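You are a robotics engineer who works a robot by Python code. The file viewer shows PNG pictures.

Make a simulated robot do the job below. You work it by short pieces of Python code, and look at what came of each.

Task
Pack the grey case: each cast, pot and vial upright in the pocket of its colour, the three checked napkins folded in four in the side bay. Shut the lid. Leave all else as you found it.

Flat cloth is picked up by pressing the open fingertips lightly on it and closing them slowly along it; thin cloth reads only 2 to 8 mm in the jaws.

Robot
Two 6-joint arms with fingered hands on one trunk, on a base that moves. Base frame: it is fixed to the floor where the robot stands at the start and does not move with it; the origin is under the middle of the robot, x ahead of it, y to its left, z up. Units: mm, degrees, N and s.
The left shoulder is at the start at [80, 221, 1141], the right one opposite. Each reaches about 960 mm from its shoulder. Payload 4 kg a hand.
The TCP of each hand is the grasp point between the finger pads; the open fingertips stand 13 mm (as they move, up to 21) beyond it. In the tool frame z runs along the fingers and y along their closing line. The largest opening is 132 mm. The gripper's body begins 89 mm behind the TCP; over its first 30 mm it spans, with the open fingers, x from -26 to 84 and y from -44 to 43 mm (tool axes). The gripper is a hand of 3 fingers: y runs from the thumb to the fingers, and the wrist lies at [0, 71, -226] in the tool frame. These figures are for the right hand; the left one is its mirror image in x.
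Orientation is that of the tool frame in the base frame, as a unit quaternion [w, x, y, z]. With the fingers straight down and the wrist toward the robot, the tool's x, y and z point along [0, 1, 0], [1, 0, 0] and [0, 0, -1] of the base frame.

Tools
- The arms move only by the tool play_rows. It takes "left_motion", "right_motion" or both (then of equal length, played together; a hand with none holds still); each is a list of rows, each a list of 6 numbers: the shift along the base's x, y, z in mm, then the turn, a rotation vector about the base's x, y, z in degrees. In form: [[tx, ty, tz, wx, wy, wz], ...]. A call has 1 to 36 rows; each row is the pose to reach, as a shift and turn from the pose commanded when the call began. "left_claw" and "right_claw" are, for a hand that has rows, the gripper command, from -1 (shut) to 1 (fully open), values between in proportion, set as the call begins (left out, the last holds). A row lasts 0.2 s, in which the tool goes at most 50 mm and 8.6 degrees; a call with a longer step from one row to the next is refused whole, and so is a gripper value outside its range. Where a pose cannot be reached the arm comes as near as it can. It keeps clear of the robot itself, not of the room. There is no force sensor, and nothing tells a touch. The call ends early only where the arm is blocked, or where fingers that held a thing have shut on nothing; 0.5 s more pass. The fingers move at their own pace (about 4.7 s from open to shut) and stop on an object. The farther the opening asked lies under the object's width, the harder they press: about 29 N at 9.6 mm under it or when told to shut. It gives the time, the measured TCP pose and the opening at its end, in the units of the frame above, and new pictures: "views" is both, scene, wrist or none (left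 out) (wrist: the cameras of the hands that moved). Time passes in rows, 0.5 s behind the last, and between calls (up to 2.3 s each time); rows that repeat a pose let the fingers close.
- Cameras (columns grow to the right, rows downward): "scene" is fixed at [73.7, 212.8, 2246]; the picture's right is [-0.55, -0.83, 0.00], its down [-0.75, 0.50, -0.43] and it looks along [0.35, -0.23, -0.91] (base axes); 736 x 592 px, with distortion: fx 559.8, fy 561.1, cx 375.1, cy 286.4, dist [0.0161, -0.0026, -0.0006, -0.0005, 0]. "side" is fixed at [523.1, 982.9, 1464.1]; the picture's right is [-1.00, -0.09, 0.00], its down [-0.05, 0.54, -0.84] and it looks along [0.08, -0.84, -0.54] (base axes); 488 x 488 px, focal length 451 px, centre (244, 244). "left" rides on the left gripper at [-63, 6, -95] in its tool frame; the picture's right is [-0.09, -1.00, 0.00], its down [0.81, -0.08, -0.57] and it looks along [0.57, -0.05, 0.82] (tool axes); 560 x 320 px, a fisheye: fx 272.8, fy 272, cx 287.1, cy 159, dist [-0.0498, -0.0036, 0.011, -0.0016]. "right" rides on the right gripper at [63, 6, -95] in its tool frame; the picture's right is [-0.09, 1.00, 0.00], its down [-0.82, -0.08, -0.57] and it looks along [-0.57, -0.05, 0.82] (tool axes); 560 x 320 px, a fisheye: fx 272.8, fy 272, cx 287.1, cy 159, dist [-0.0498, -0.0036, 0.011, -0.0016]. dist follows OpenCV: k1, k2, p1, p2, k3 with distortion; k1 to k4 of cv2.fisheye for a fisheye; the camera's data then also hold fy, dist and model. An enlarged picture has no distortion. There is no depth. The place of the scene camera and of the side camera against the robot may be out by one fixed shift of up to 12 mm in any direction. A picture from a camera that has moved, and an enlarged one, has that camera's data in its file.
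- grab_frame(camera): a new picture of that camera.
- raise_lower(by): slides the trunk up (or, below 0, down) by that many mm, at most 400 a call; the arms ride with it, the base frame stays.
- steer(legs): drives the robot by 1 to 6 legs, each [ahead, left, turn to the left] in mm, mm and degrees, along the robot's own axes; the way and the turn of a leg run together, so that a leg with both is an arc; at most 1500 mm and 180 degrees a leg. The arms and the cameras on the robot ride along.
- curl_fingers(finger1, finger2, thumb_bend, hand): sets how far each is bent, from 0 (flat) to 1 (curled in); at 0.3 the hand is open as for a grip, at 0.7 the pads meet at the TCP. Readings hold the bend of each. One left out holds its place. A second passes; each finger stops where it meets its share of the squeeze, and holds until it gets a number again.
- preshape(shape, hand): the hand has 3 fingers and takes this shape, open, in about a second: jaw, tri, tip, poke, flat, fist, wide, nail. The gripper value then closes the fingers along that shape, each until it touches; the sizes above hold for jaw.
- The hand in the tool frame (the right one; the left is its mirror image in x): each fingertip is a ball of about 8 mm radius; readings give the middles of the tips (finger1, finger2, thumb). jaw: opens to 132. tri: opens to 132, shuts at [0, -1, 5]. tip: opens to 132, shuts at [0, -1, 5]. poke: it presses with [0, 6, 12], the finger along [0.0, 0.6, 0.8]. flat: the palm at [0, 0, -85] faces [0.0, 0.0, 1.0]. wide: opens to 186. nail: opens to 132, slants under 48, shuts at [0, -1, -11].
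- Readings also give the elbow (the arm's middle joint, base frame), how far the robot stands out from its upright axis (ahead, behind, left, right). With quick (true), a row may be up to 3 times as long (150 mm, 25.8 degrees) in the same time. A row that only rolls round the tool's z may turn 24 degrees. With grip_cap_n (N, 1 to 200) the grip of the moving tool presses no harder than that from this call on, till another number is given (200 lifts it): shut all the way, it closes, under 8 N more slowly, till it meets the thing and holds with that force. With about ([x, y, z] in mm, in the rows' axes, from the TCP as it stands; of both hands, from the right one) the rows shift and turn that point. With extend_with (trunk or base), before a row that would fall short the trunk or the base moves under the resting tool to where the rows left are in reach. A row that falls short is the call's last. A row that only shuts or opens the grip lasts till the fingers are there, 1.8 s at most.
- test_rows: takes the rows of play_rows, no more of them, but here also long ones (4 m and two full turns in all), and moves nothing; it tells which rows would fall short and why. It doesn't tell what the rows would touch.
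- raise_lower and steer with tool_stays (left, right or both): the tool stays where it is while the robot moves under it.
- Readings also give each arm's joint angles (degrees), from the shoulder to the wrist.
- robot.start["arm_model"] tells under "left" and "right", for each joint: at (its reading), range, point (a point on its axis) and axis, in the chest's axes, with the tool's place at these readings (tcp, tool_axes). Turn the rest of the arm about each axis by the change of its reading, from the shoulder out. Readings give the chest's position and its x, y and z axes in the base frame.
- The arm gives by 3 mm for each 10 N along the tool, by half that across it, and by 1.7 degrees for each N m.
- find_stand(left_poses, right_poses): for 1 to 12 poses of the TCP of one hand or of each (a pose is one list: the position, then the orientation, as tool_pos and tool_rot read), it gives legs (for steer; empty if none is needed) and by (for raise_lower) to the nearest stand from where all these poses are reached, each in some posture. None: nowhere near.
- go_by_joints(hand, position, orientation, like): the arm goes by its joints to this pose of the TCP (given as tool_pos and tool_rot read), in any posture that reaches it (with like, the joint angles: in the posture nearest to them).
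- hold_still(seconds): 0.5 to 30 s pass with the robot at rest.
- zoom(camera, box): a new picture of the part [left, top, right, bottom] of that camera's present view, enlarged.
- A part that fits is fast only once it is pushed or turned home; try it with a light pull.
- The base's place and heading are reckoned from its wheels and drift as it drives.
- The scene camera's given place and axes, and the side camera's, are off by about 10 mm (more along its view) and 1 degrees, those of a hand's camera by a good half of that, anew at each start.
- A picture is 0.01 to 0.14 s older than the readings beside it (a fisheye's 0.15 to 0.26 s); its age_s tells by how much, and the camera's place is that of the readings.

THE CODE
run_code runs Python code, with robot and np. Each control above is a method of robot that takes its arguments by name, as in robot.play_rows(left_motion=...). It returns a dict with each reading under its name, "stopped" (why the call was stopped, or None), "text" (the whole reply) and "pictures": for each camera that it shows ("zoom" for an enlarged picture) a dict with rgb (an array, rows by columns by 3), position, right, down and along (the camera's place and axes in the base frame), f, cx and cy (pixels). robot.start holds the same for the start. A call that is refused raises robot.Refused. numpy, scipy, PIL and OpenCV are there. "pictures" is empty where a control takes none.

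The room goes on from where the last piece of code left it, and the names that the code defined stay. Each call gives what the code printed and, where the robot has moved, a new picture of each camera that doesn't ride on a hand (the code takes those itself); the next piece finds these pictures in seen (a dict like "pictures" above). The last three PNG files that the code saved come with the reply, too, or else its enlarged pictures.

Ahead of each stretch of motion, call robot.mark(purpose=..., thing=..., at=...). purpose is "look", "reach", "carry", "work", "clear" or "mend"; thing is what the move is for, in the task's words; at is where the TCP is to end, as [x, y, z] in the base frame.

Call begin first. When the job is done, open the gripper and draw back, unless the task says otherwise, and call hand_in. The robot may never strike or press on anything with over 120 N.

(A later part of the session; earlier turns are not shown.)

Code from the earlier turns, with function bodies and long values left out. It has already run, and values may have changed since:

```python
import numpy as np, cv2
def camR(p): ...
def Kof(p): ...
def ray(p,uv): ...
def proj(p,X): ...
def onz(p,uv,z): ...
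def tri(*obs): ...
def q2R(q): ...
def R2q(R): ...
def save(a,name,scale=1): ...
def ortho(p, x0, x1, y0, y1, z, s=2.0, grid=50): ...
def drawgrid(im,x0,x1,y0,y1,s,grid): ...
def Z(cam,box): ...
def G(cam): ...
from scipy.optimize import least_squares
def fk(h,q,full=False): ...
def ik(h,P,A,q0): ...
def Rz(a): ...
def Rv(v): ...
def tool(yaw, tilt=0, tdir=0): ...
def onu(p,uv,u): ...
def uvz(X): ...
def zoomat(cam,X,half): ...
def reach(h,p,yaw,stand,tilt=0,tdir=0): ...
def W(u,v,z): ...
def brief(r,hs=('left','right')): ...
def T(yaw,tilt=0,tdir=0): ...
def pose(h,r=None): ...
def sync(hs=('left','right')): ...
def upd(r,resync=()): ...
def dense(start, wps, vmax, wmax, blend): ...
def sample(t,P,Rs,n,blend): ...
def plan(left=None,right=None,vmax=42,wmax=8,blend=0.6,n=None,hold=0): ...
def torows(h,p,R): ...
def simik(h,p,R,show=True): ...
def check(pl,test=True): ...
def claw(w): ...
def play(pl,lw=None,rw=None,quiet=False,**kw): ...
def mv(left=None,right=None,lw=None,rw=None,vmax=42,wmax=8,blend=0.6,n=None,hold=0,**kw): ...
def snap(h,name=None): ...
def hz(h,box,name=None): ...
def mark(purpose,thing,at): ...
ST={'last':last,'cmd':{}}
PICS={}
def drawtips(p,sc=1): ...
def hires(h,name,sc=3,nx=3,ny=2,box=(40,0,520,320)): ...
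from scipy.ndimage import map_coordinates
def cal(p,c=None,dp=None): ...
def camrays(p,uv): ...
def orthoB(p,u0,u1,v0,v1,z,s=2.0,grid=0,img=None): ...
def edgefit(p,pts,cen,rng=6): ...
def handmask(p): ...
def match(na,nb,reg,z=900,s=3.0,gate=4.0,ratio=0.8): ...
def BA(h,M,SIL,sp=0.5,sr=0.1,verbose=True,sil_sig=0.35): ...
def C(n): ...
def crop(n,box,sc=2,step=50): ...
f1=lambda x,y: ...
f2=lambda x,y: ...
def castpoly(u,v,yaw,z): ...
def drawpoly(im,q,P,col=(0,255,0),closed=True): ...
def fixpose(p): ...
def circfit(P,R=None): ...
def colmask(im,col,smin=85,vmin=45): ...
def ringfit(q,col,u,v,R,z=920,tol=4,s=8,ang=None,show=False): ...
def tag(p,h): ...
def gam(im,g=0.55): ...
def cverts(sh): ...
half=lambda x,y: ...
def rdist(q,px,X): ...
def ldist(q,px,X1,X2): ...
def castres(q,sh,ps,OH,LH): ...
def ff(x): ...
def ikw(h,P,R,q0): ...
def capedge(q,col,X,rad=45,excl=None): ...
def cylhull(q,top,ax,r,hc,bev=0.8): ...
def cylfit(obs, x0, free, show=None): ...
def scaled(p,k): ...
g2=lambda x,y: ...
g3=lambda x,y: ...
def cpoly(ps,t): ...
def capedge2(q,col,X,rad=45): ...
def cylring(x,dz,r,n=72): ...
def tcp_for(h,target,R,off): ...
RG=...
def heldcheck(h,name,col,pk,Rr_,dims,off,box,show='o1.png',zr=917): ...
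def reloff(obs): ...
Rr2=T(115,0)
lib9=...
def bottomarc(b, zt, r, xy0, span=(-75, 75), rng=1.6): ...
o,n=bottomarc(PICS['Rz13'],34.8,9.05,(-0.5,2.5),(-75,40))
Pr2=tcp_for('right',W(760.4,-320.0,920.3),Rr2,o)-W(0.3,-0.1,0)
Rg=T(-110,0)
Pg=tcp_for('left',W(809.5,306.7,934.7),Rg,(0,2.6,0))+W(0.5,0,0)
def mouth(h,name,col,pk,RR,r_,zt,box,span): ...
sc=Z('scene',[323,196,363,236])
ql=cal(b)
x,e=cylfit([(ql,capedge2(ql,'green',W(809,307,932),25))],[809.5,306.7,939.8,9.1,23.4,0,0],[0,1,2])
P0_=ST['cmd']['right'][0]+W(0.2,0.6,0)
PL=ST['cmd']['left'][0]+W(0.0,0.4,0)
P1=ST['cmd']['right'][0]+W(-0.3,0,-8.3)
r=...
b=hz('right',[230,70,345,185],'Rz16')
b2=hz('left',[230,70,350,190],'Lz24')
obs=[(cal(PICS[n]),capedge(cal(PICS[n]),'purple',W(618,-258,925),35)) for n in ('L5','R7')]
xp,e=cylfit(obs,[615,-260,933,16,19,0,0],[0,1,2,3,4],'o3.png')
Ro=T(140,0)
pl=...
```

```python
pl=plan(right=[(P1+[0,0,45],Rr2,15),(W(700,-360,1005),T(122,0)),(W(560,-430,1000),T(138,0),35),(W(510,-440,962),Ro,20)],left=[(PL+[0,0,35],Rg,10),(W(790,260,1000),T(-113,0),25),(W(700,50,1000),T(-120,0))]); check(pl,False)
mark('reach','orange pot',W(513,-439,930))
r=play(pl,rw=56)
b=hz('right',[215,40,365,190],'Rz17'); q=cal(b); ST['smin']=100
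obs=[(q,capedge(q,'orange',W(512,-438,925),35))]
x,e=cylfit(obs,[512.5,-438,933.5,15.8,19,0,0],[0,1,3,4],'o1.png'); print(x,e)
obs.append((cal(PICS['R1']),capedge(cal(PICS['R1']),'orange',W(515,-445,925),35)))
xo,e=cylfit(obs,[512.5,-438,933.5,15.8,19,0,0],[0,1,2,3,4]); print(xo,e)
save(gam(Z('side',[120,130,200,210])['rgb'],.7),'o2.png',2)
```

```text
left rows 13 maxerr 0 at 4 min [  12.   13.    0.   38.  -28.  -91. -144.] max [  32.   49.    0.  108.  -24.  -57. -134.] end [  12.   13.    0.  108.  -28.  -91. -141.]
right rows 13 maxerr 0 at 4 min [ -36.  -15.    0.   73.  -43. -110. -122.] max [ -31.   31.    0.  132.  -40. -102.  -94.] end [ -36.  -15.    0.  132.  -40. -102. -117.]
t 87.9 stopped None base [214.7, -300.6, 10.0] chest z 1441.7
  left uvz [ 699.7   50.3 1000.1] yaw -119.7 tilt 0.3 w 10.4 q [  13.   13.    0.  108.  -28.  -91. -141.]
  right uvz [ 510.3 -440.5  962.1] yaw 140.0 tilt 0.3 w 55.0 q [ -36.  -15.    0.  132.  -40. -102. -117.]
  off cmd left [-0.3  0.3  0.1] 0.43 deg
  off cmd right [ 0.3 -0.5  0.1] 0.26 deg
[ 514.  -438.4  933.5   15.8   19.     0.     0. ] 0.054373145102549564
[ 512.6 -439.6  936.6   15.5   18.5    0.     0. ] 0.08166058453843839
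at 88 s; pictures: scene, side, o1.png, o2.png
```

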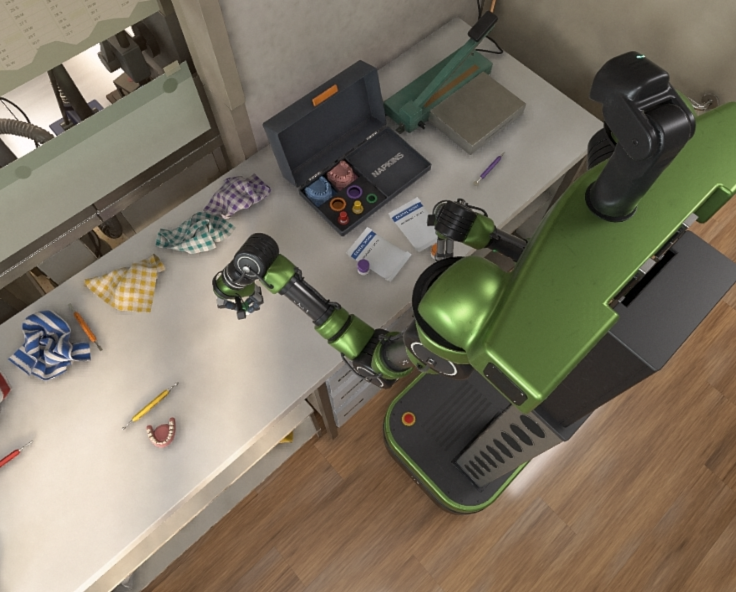

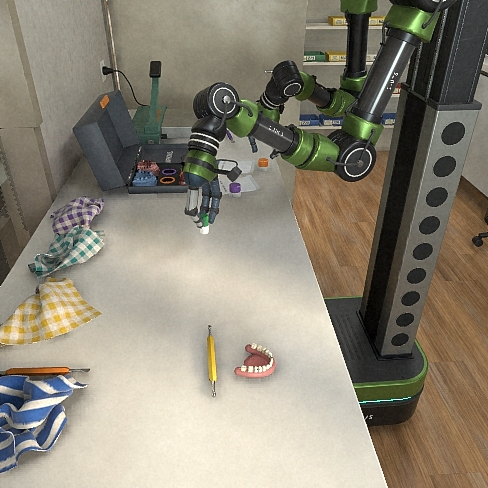

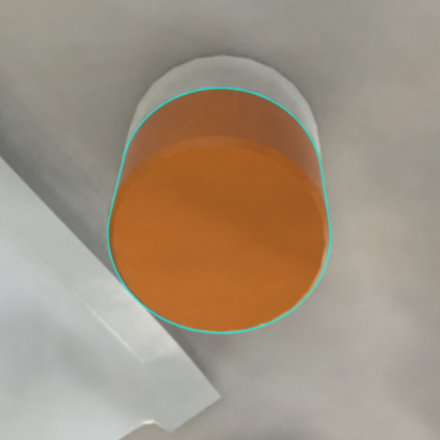

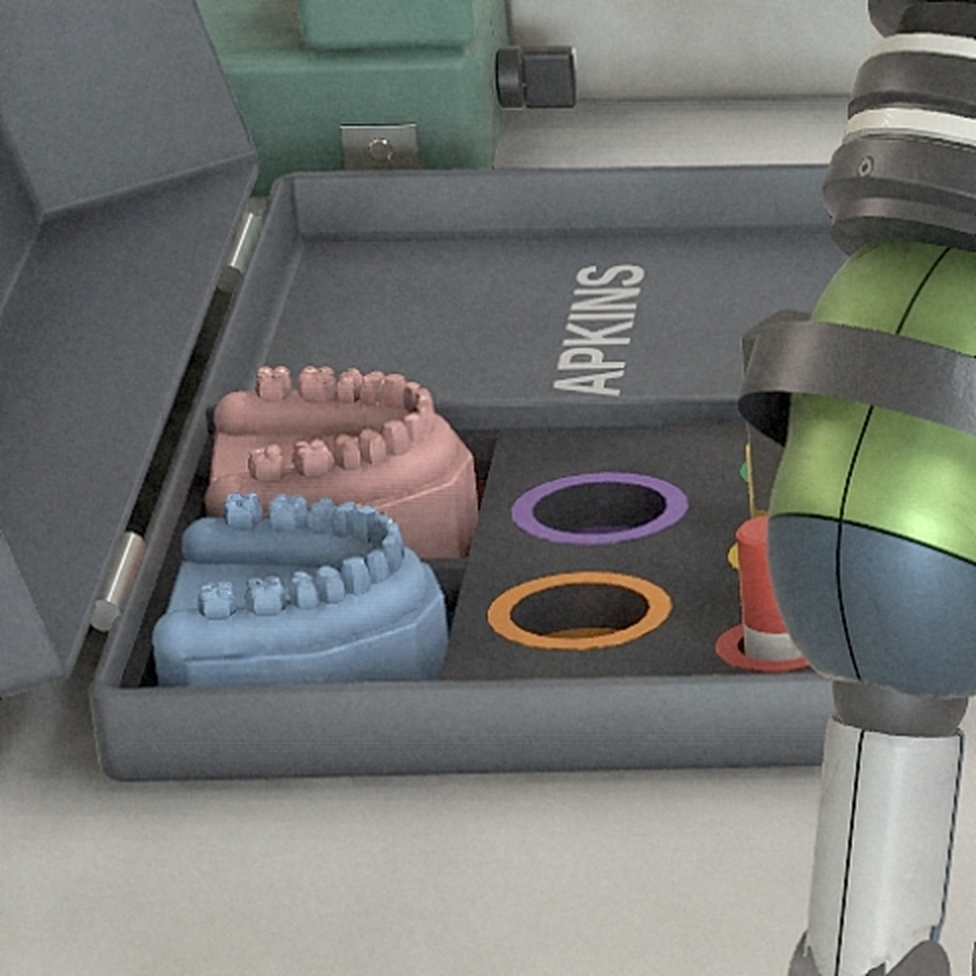

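```python
Po=tcp_for('right',W(513.6,-438.8,930),Ro,(0,1.8,0))+W(-0.2,0.4,0)
r=mv(right=[(Po+[0,0,18],Ro,8),(Po,Ro,6)],rw=44)
b=hz('right',[210,70,360,220],'Rz18'); q=cal(b)
obs=[(q,capedge2(q,'orange',W(513,-438,925),35)),(cal(PICS['Rz17']),capedge(cal(PICS['Rz17']),'orange',W(513,-438,925),35))]
xo,e=cylfit(obs,[513.6,-438.8,934.5,15.7,19,0,0],[0,1,2,3,4],'o1.png'); t=(W(*xo[:3])-b['tp'])@b['tR']; print(xo,e,'tool',t)
if abs(t[0])<1.2 and abs(t[1]-1.8)<1.2:
    r=mv(right=[ST['cmd']['right']],rw=0,grip_cap_n=8,n=2); print(r['right_fingertips'])
    b2=hz('right',[210,70,360,220],'Rz19'); save(np.hstack([b['rgb'],b2['rgb']]),'o2.png',1.4)
```

```text
t 89.3 stopped None base [214.7, -300.6, 10.0] chest z 1441.7
  right uvz [ 514.7 -440.   930.6] yaw 140.0 tilt 0.3 w 42.9 q [ -36.  -16.    0.  127.  -39.  -98. -114.]
  off cmd right [-0.1 -0.4  0.6] 0.26 deg
[ 517.  -435.5  926.1   16.8   20.7    0.     0. ] 0.14420111564057708 tool [-4.9  1.1  4.4]
at 89 s; pictures: scene, side, o1.png
```

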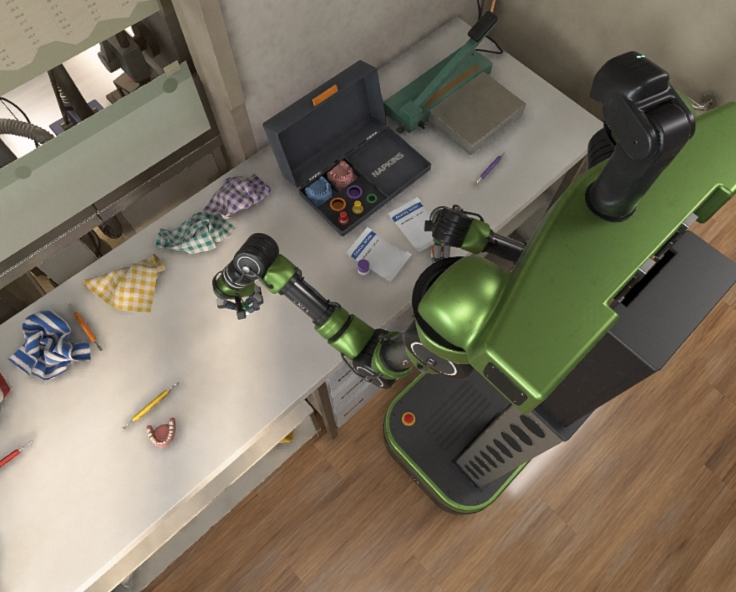

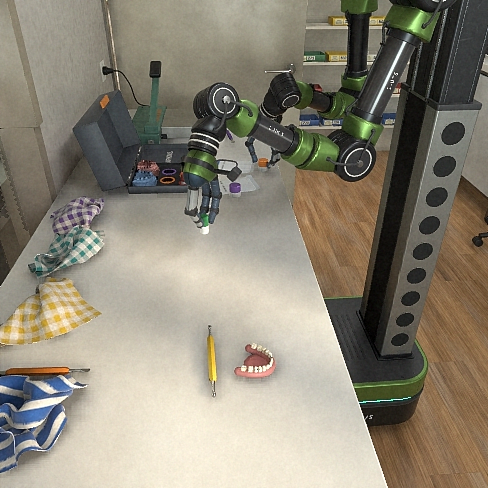

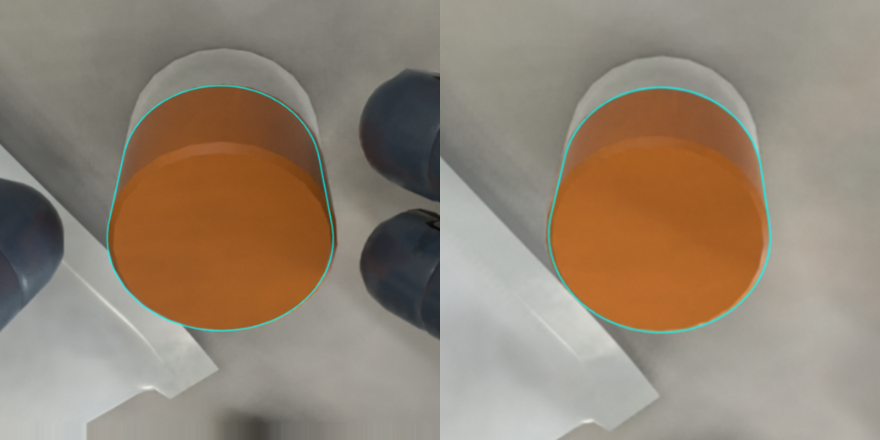

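```python
for rr in (15.7,16.0):
    xo,e=cylfit(obs[:1],[513.6,-438.8,934.5,rr,19,0,0],[0,1,2,4],'o1.png'); t=(W(*xo[:3])-b['tp'])@b['tR']; print(xo,e,'tool',t)
for zt in (29,30,31,32): print(bottomarc(b,zt,15.9,t[:2],(-60,60),2.5))
xo,e=cylfit(obs[:1],[513.6,-438.8,934.5,15.9,19,0,0],[0,1,2,4]); t=(W(*xo[:3])-b['tp'])@b['tR']
```

```text
[ 513.4 -438.5  932.6   15.7   19.6    0.     0. ] 0.06386991715241874 tool [-0.3  1.9 -2. ]
[ 514.3 -437.6  930.9   16.    19.9    0.     0. ] 0.06515918316847932 tool [-1.6  1.8 -0.3]
(array([ 0.3,  2.1, 29. ]), 41)
(array([-0.,  2., 30.]), 41)
(array([-0.4,  2. , 31. ]), 41)
(array([-0.8,  1.9, 32. ]), 41)
at 89 s; pictures: o1.png
```

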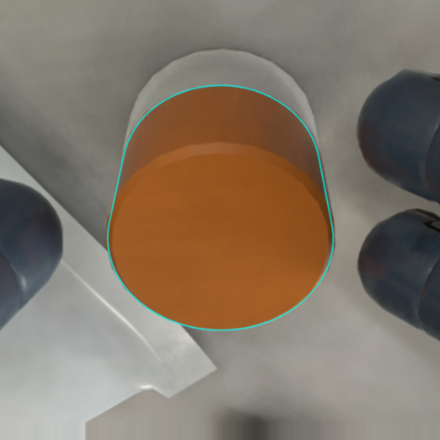

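```python
r=mv(right=[ST['cmd']['right']],rw=0,grip_cap_n=8,n=2); print(r['right_fingertips'])
b2=hz('right',[210,70,360,220],'Rz19'); save(np.hstack([b['rgb'],b2['rgb']]),'o2.png',1.2)
Rp=T(112,0); Pp=tcp_for('right',W(809,-342,935),Rp,(-0.4,2,31))
pl=plan(right=[(Po+[0,0,40],Ro,10),(W(550,-425,1000),T(137,0),25),(W(785,-348,1003),T(115,0)),(Pp,Rp,16)]); check(pl,False)
if 18<r['right_gripper_width']<32:
    mark('carry','orange pot',W(810,-343,935))
    r=play(pl); ST['xy0']=(-0.4,2)
    q,f,bot=mouth('right','Rz20','orange',(809,-342),22,15.8,31,[205,40,365,200],(-70,40))
    a=hires('right','R20'); ST['dbg']=[]
    for col in ('purple','green'):
        f=ringfit(cal(a),col,*RG[col],z=917,tol=4,show=True)
        if f: print(col,np.round(f['uv'],2).tolist(),round(f['R'],2),f['n'])
```

```text
t 90.9 stopped None base [214.7, -300.6, 10.0] chest z 1441.7
  right uvz [ 514.6 -440.1  930.4] yaw 140.0 tilt 0.3 w 24.3 q [ -36.  -16.    0.  127.  -39.  -98. -114.]
  off cmd right [-0.1 -0.5  0.4] 0.26 deg
[[12.0, 21.3, 4.6], [-12.2, 21.6, 5.0], [0.1, -20.5, 3.9]]
right rows 15 maxerr 0 at 11 min [ -36.  -16.    0.   63.  -43. -110. -121.] max [-26.  38.   0. 131. -39. -99. -93.] end [ -26.   38.    0.   63.  -41. -101.  -93.]
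t 94.5 stopped None base [214.7, -300.6, 10.0] chest z 1441.7
  right uvz [ 809.7 -344.   965.8] yaw 112.1 tilt 0.4 w 24.3 q [ -26.   37.    0.   64.  -41. -102.  -93.]
  off cmd right [ 0.3 -0.  -0.2] 0.37 deg
ring [809.07, -342.09] 21.92 51 | rim [809.98, -342.46, 934.8] tool [-0.99, 1.28, 31.0] 34 | off [0.92, -0.37]
purple [807.73, -403.98] 22.02 90
green [758.36, -424.87] 15.05 43
at 95 s; pictures: scene, side, o2.png, o1.png
```

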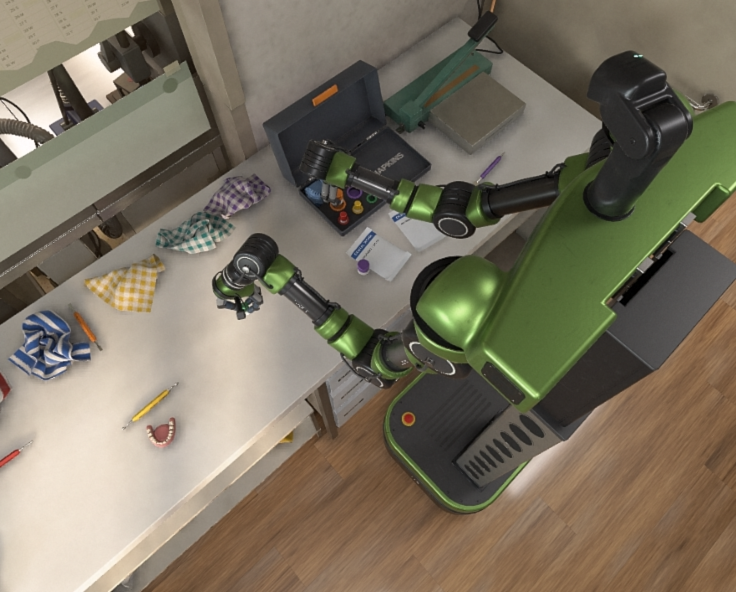

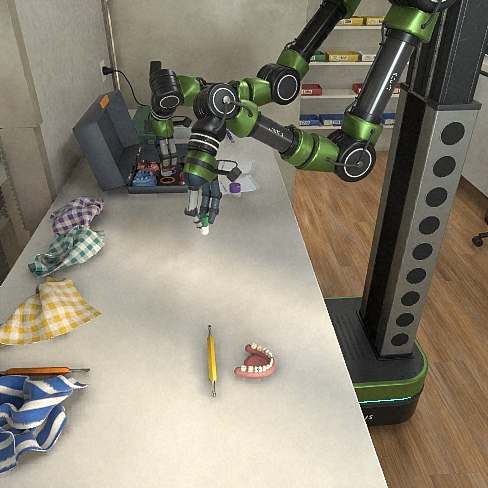

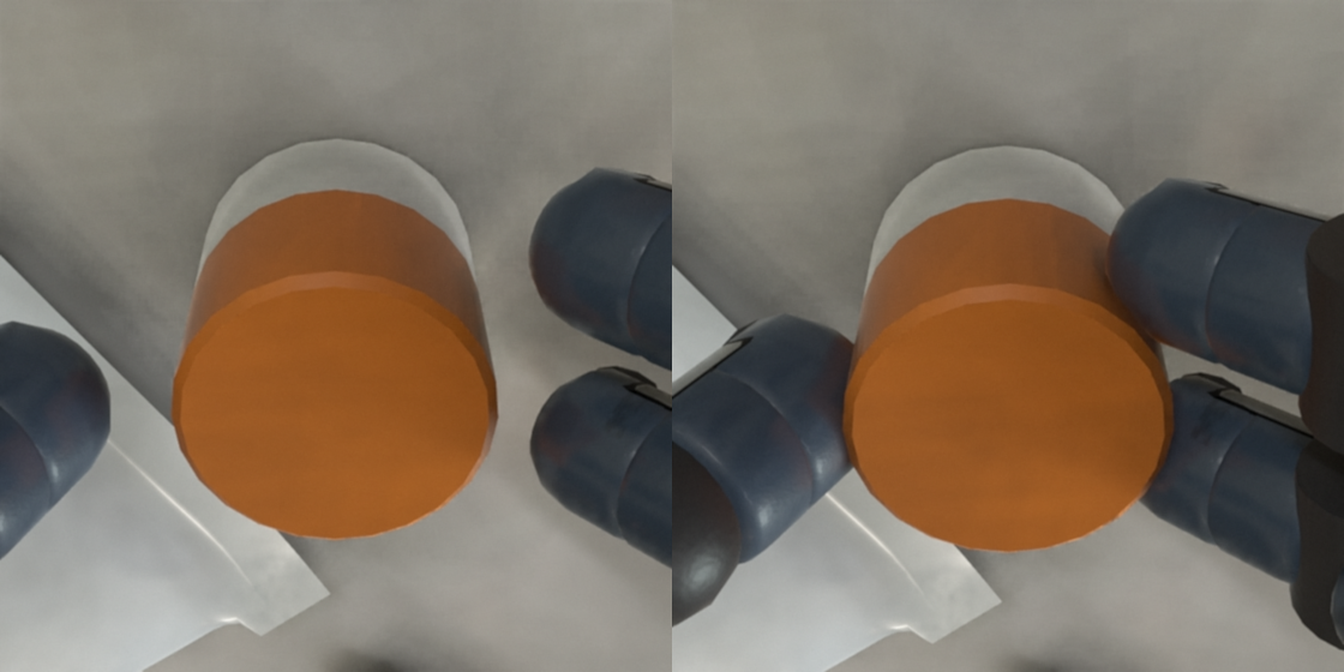

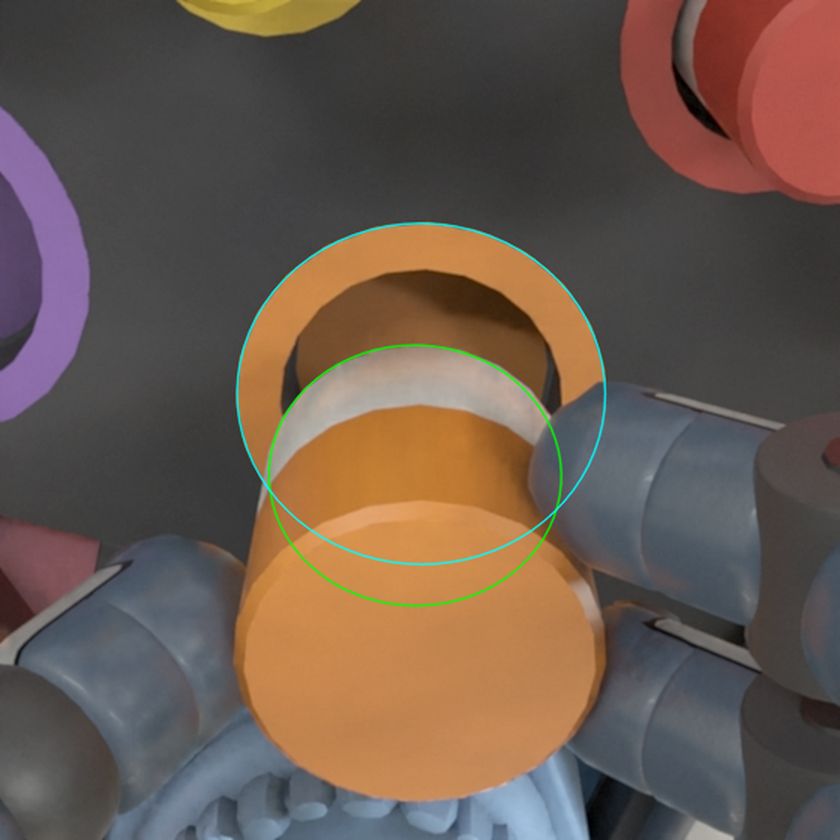

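```python
P0_=ST['cmd']['right'][0]+W(-0.9,0.4,-14.5)
r=mv(right=[(P0_,Rp,4)])
ST['xy0']=(-1,1.3); q,f,bot=mouth('right','Rz21','orange',(809,-342),22,15.8,31,[205,55,365,215],(-70,40))
sd=Z('side',[148,152,188,192]); save(gam(sd['rgb'],.7),'o2.png',1.5)
```

```text
t 95.7 stopped None base [214.7, -300.6, 10.0] chest z 1441.7
  right uvz [ 808.6 -343.3  951.5] yaw 112.1 tilt 0.4 w 24.3 q [ -26.   37.    0.   62.  -40. -100.  -92.]
  off cmd right [0.1 0.3 0. ] 0.37 deg
ring [807.63, -341.91] 21.68 47 | rim [808.82, -341.77, 920.5] tool [-0.94, 1.31, 31.0] 28 | off [1.19, 0.14]
at 96 s; pictures: scene, side, o1.png, o2.png
```

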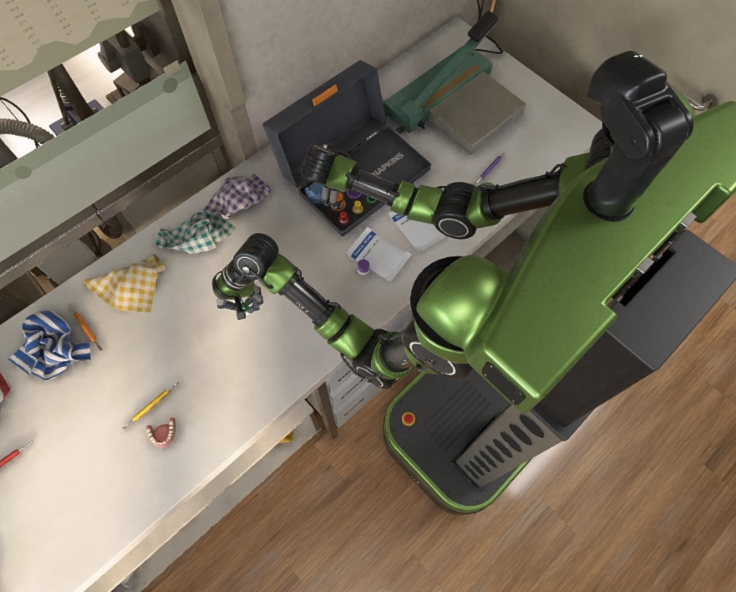

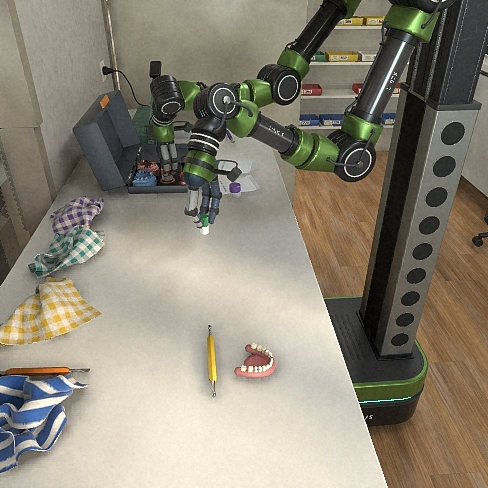

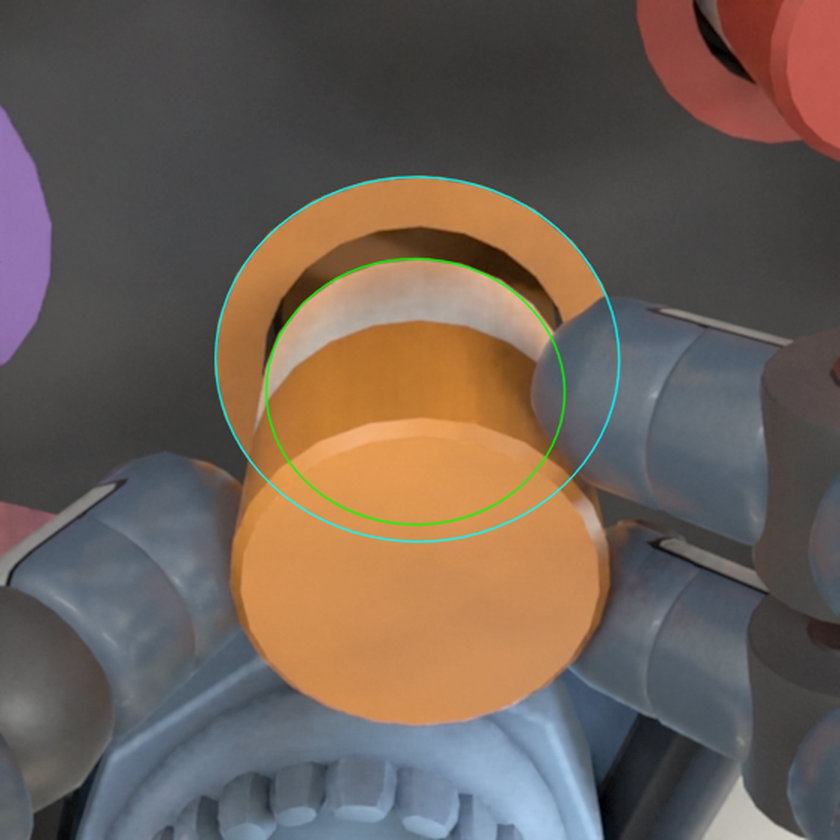

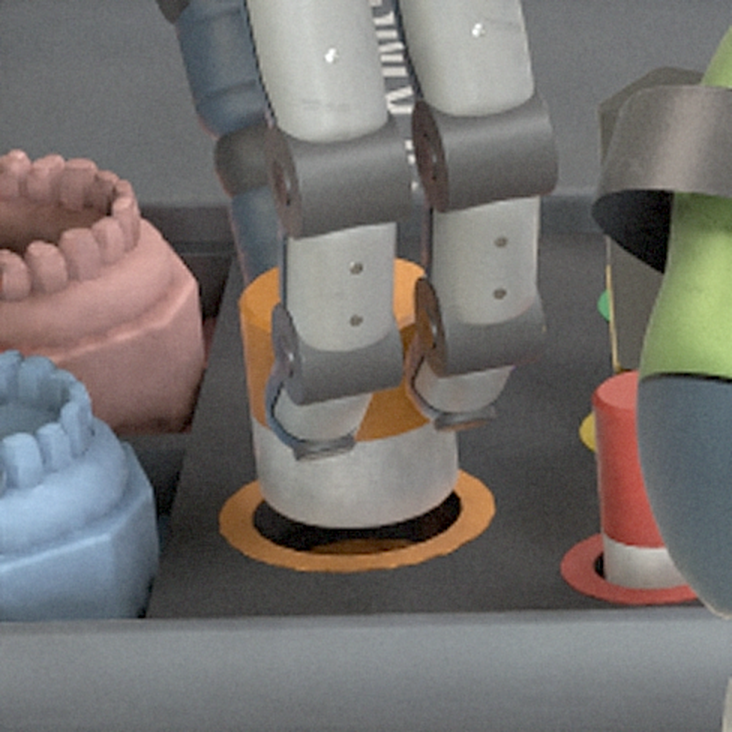

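```python
r=mv(right=[(P0_+[0,0,-8],Rp,2.2)],blend=0.3)
ok=abs(pose('right')[0][2]-ST['cmd']['right'][0][2])<1.0
b=hz('right',[205,55,365,215],'Rz22'); dd=np.abs(b['rgb'][330:470,190:370].astype(int)-PICS['Rz21']['rgb'][330:470,190:370]).mean(); print(dd)
save(gam(b['rgb'],.75),'o1.png',1.2); save(gam(Z('side',[148,152,188,192])['rgb'],.7),'o2.png',1.3)
```

```text
t 96.9 stopped None base [214.7, -300.6, 10.0] chest z 1441.7
  right uvz [ 808.5 -343.9  943.9] yaw 112.1 tilt 0.4 w 24.3 q [-26.  37.   0.  60. -40. -99. -91.]
  off cmd right [-0.  -0.3  0.4] 0.37 deg
10.595476190476191
at 97 s; pictures: scene, side, o1.png, o2.png
```

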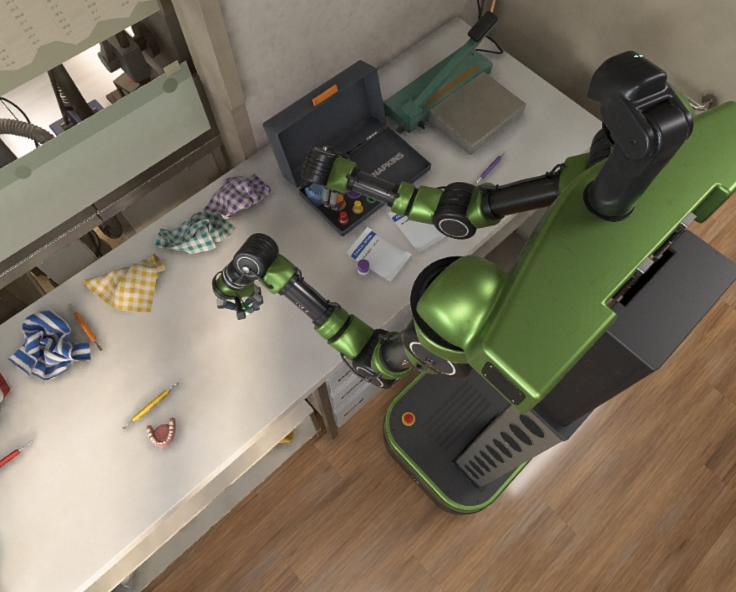

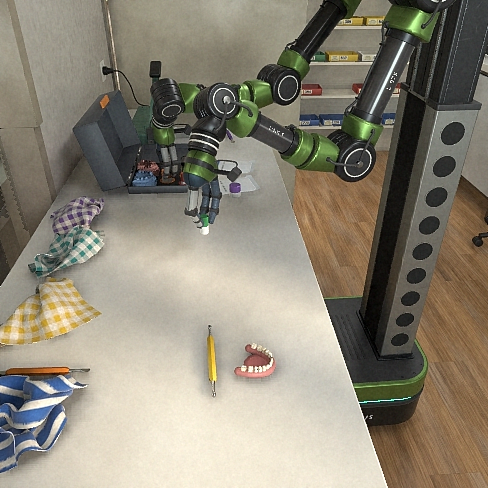

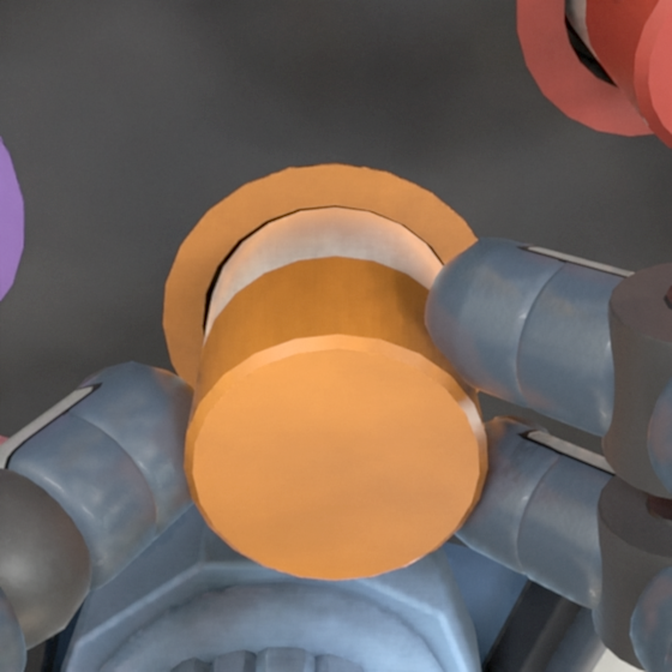

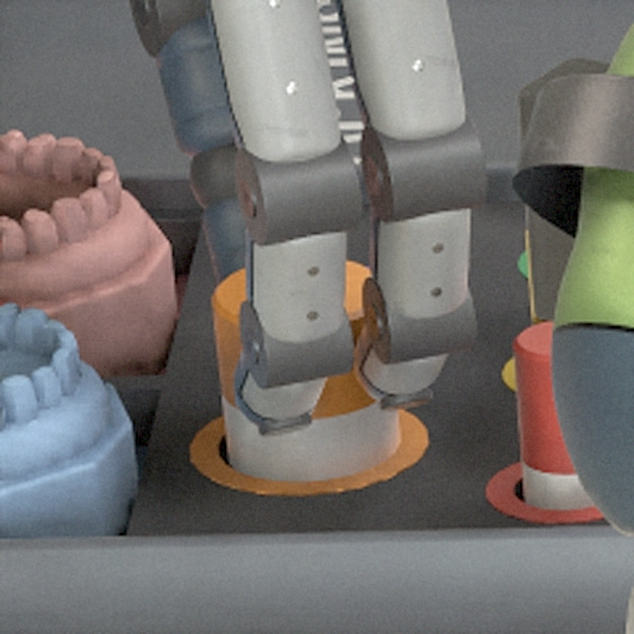

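```python
P1=P0_+W(0.3,0,-17)
r=mv(right=[(P1,Rp,2.6)],blend=0.3)
if abs(pose('right')[0][2]-P1[2])<1.8:
    mark('clear','orange pot',P1+[0,0,50])
    r=mv(right=[ST['cmd']['right']],rw=37,n=2)
    Rq=T(145,0)
    pl=plan(right=[(P1+[0,0,45],Rp,14),(W(740,-315,1000),T(125,0),35),(W(630,-266,990),T(143,0),35),(W(612,-262,962),Rq,16)]); check(pl,False)
    mark('reach','purple pot',W(615,-262,930))
    r=play(pl,rw=54)
    b=hz('right',[215,40,365,190],'Rz23'); q=cal(b); ST['smin']=55
    xp,e=cylfit([(q,capedge(q,'purple',W(613,-261,925),35))],[613.6,-261,932.8,15.8,19.5,0,0],[0,1,3,4],'o1.png'); print(xp,e)
    print(uvz(b['tp']+b['tR']@bottomarc(b,b['tp'][2]-899.6,15.9,((W(*xp[:3])-b['tp'])@b['tR'])[:2],(-60,60),2.5)[0]))
```

```text
t 98.0 stopped None base [214.7, -300.6, 10.0] chest z 1441.7
  right uvz [ 809.3 -343.9  935.1] yaw 112.1 tilt 0.2 w 24.3 q [-26.  37.   0.  59. -40. -98. -90.]
  off cmd right [ 0.5 -0.3  0.6] 0.24 deg
t 99.2 stopped None base [214.7, -300.6, 10.0] chest z 1441.7
  right uvz [ 809.3 -343.8  934.6] yaw 112.1 tilt 0.2 w 36.2 q [-26.  37.   0.  59. -40. -98. -90.]
  off cmd right [ 0.5 -0.1  0.1] 0.24 deg
right rows 11 maxerr 0 at 7 min [ -46.   13.    0.   61.  -42. -106. -113.] max [-26.  37.   0. 101. -40. -99. -91.] end [ -46.   13.    0.  101.  -41. -103. -111.]
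t 102.0 stopped None base [214.7, -300.6, 10.0] chest z 1441.7
  right uvz [ 612.1 -261.8  961.9] yaw 145.1 tilt 0.1 w 53.8 q [ -46.   13.    0.  101.  -41. -103. -111.]
  off cmd right [ 0.1  0.2 -0.1] 0.14 deg
[ 612.  -259.5  932.8   15.6   18.3    0.     0. ] 0.0906961527408253
[ 612.  -258.6  899.6]
at 102 s; pictures: scene, side, o1.png
```

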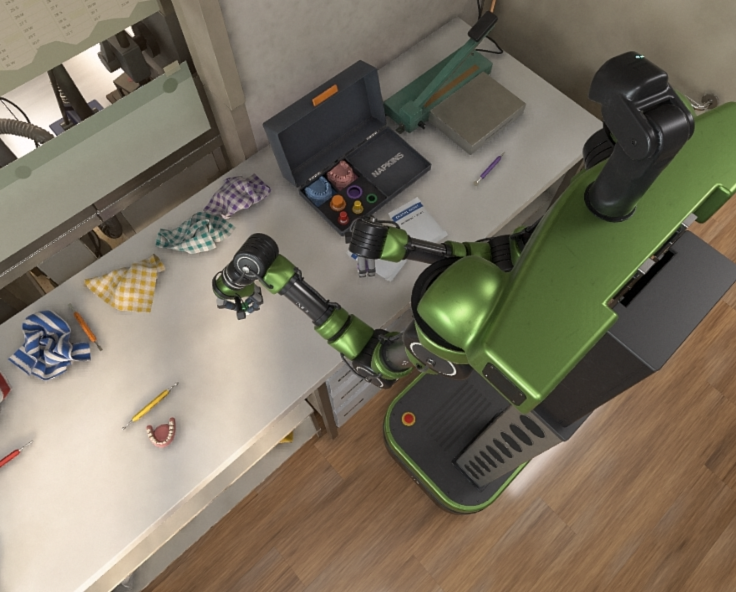

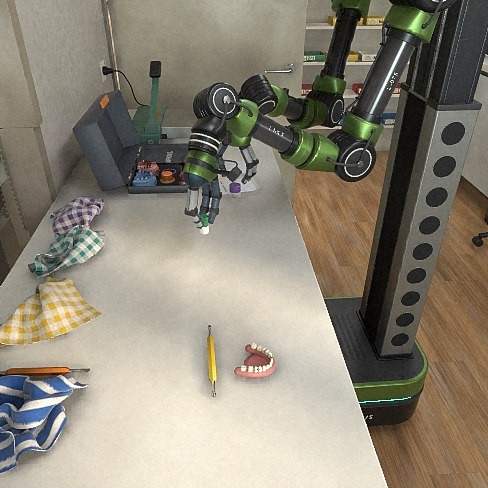

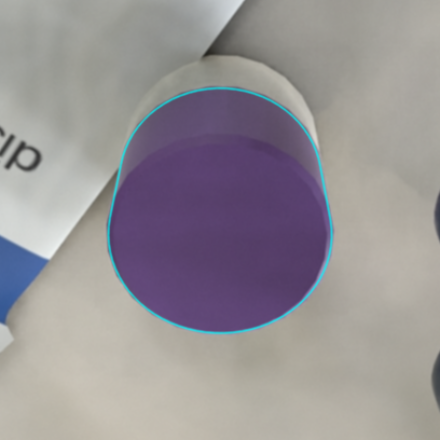

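```python
Pq=tcp_for('right',W(612,-259.2,930.4),Rq,(-0.3,1.7,0))
r=mv(right=[(Pq+[0,0,18],Rq,8),(Pq,Rq,6)],rw=44)
b=hz('right',[210,70,360,220],'Rz24'); q=cal(b)
xo,e=cylfit([(q,capedge2(q,'purple',W(612,-259,925),35))],[612,-259,932.8,15.7,19,0,0],[0,1,4]); t=(W(*xo[:3])-b['tp'])@b['tR']; print(xo,e,'tool',t)
if abs(t[0]+.4)<1.3 and abs(t[1]-1.7)<1.3:
    r=mv(right=[ST['cmd']['right']],rw=0,grip_cap_n=8,n=2); print(r['right_fingertips'])
    b2=hz('right',[210,70,360,220],'Rz25'); save(np.hstack([b['rgb'],b2['rgb']]),'o2.png',1.2)
    Pp=tcp_for('right',W(807.6,-404,935),Rp,(-0.8,1.4,31))
    pl=plan(right=[(Pq+[0,0,40],Rq,10),(W(640,-280,1003),T(140,0),25),(W(790,-396,1005),T(116,0)),(Pp,Rp,16)]); check(pl,False)
    if 18<r['right_gripper_width']<32:
        mark('carry','purple pot',W(808,-405,935))
        r=play(pl); ST['xy0']=(-0.8,1.4)
        q,f,bot=mouth('right','Rz26','purple',(807.6,-404),22,15.8,31,[205,40,365,200],(-70,40))
```

```text
t 103.3 stopped None base [214.7, -300.6, 10.0] chest z 1441.7
  right uvz [ 613.1 -261.1  930.8] yaw 145.1 tilt 0.2 w 44.2 q [ -46.   12.    0.   97.  -40.  -99. -108.]
  off cmd right [-0.1 -0.7  0.4] 0.18 deg
[ 612.1 -262.2  932.8   15.7   16.4    0.     0. ] 0.15308684933606342 tool [ 1.5  0.2 -2. ]
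at 103 s; pictures: scene, side, 346_zoom.png
```

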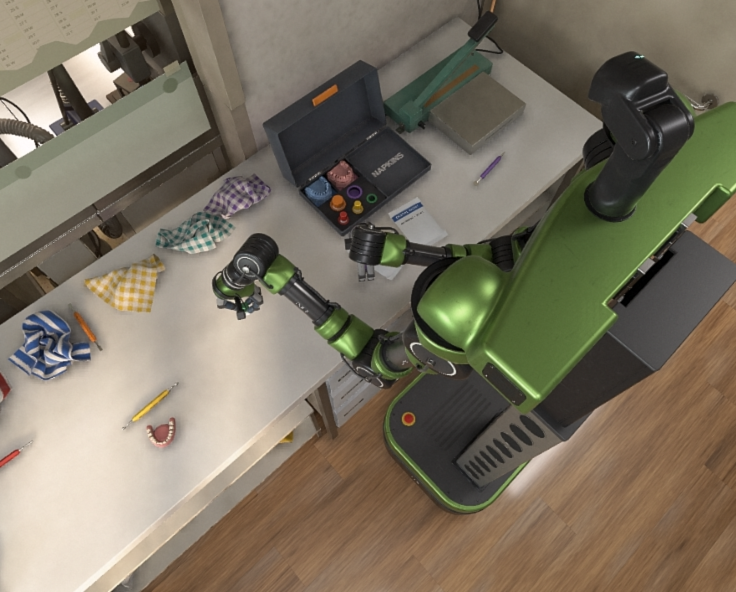

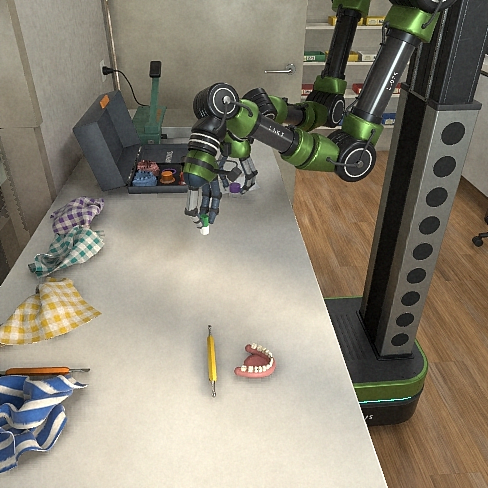

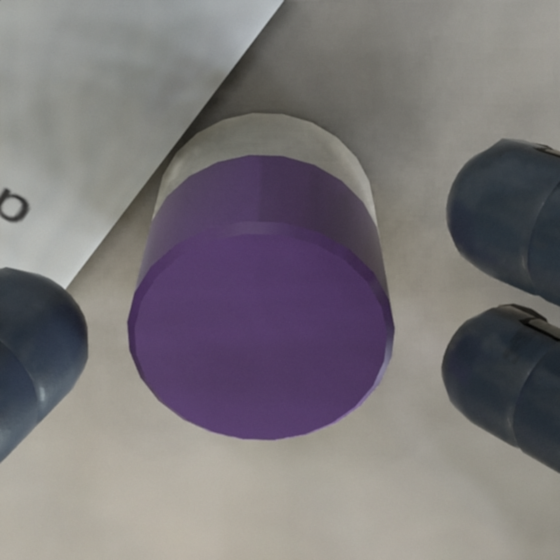

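```python
a=hires('right','R24'); 
ims=[orthoB(q_,540,700,-380,-220,903,4,20) for q_ in (C('L5'),cal(PICS['Rz23']),cal(a))]
save(np.hstack(ims),'o1.png',.9)
ST['smin']=35
xo,e=cylfit([(q,capedge2(q,'purple',W(612,-259,925),35))],[612,-259,932.8,15.7,19.5,0,0],[0,1],'o2.png'); t=(W(*xo[:3])-b['tp'])@b['tR']; print(xo,e,'tool',t)
print(bottomarc(b,31,15.9,t[:2],(-60,60),2.5))
```

```text
[ 613.  -261.4  932.8   15.7   19.5    0.     0. ] 0.506002621343269 tool [ 0.3 -0.1 -2. ]
(array([ 0.2, -0.1, 31. ]), 40)
at 103 s; pictures: o1.png, o2.png
```

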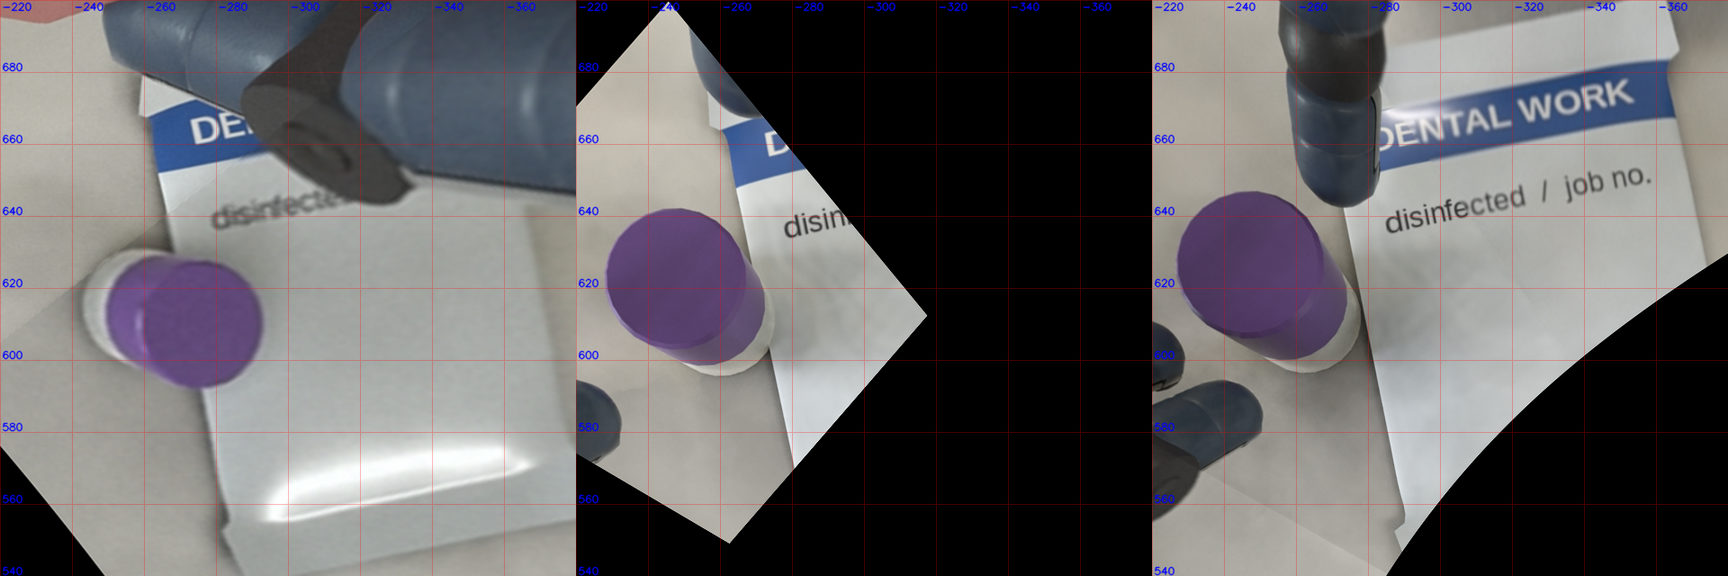

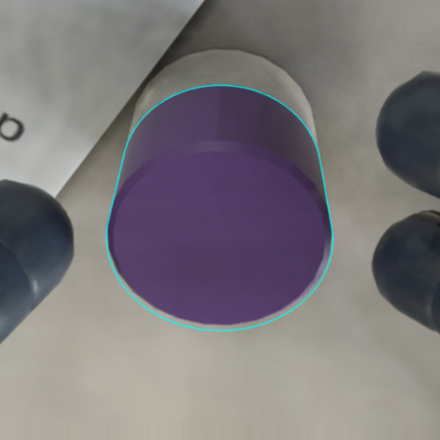

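```python
save(gam(Z('side',[205,155,270,210])['rgb'],.8),'o1.png',2)
save(gam(Z('scene',[335,215,425,305])['rgb'],.8),'o2.png',1.2)
print(ST['last']['right_fingertips'], [uvz(b['tp']+b['tR']@t_) for t_ in b['tips']])
```

```text
[[11.4, 29.4, 5.3], [-11.9, 30.0, 6.1], [-0.4, -31.3, 4.4]] [array([ 582.5, -253.6,  925.6]), array([ 595.3, -234.1,  924.8]), array([ 639. , -278.7,  926.3])]
at 103 s; pictures: o1.png, o2.png
```

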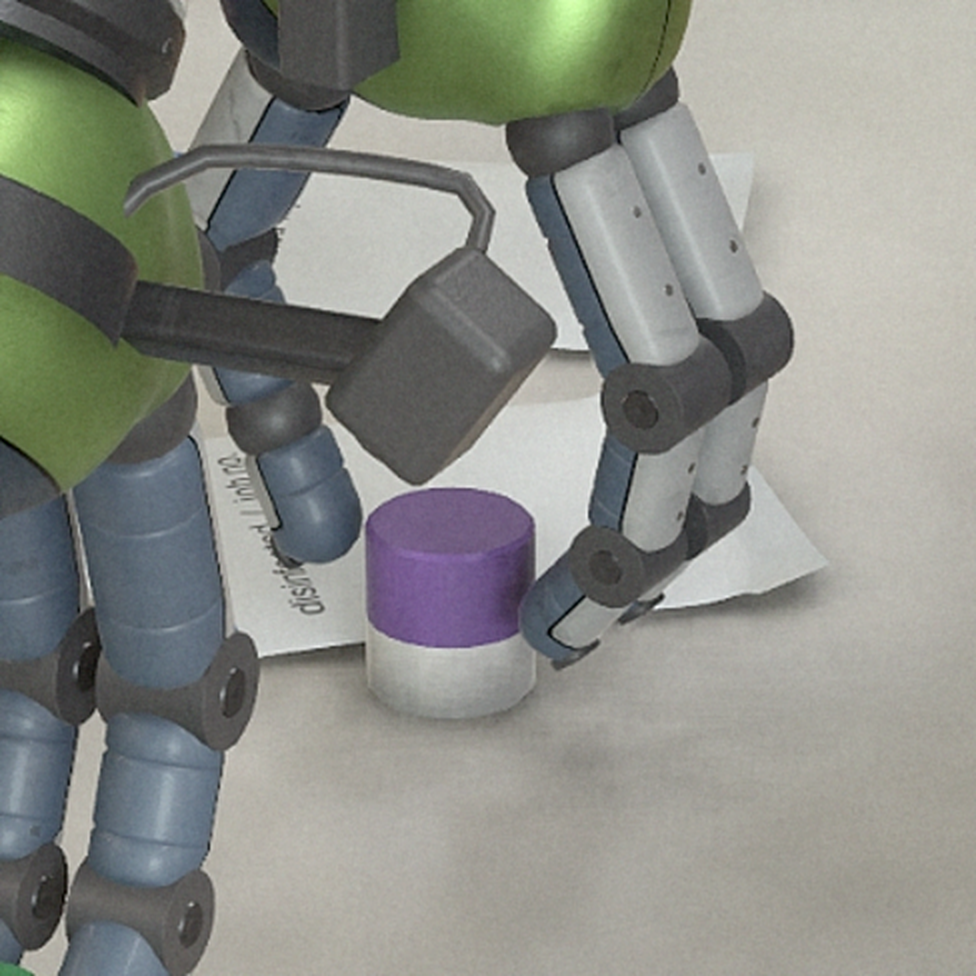

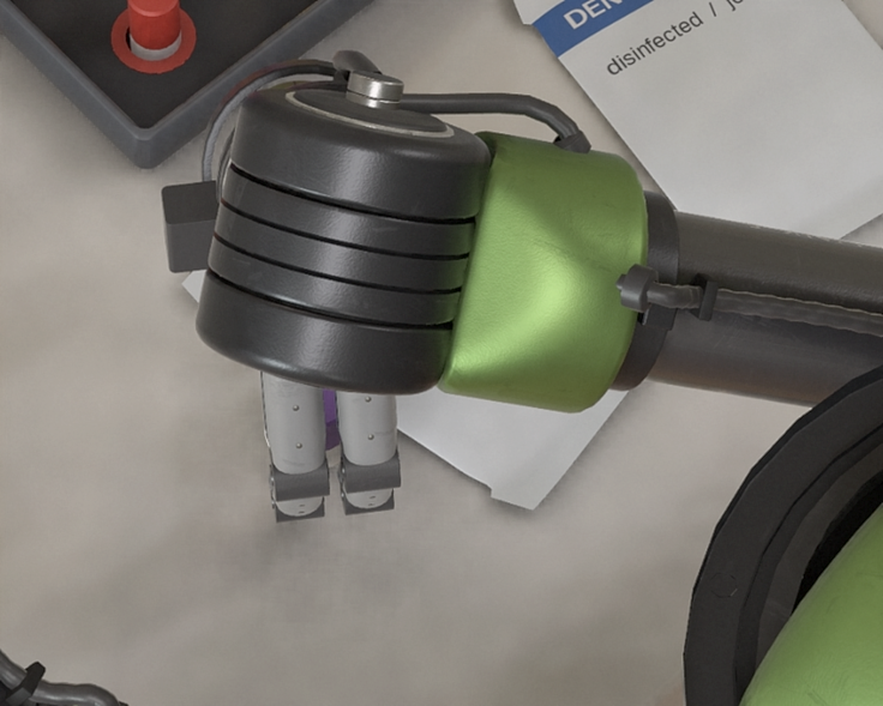

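```python
Pq=Pq+Rq@np.array([0.6,-1.8,0])
r=mv(right=[(Pq,Rq,3)],blend=0)
r=mv(right=[ST['cmd']['right']],rw=0,grip_cap_n=8,n=2); print(r['right_fingertips'])
b2=hz('right',[210,70,360,220],'Rz25'); save(np.hstack([PICS['Rz19']['rgb'],b2['rgb']]),'o2.png',1.2)
Pp=tcp_for('right',W(807.6,-404,935),Rp,(-0.8,1.4,31))
pl=plan(right=[(Pq+[0,0,40],Rq,10),(W(640,-280,1003),T(140,0),25),(W(790,-396,1005),T(116,0)),(Pp,Rp,16)]); check(pl,False)
if 18<r['right_gripper_width']<32:
    mark('carry','purple pot',W(808,-405,935))
    r=play(pl); ST['xy0']=(-0.8,1.4); ST['smin']=70
    q,f,bot=mouth('right','Rz26','purple',(807.6,-404),22,15.8,31,[205,40,365,200],(-70,40))
```

```text
t 103.9 stopped None base [214.7, -300.6, 10.0] chest z 1441.7
  right uvz [ 614.1 -261.7  930. ] yaw 145.1 tilt 0.2 w 44.2 q [ -46.   12.    0.   97.  -40.  -99. -108.]
  off cmd right [-0.2  0.3 -0.4] 0.18 deg
t 106.0 stopped None base [214.7, -300.6, 10.0] chest z 1441.7
  right uvz [ 614.7 -261.9  930.4] yaw 145.1 tilt 0.2 w 25.3 q [ -46.   12.    0.   97.  -40.  -99. -108.]
  off cmd right [ 0.4 -0.   0. ] 0.18 deg
[[11.9, 20.5, 4.7], [-12.2, 21.0, 5.2], [-0.1, -19.6, 3.6]]
right rows 14 maxerr 0 at 1 min [ -46.   13.    0.   72.  -42. -107. -114.] max [ -21.   32.    0.  102.  -40. -100.  -99.] end [ -21.   32.    0.   72.  -41. -100.  -99.]
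t 109.3 stopped None base [214.7, -300.6, 10.0] chest z 1441.7
  right uvz [ 807.9 -406.   966.5] yaw 112.1 tilt 0.2 w 25.4 q [ -21.   32.    0.   72.  -41. -101. -100.]
  off cmd right [ 0.5 -0.4  0.5] 0.18 deg
ring [808.64, -404.94] 21.62 50 | rim [808.76, -404.33, 935.5] tool [-1.52, 1.28, 31.0] 32 | off [0.12, 0.61]
at 109 s; pictures: scene, side, o2.png, o1.png
```

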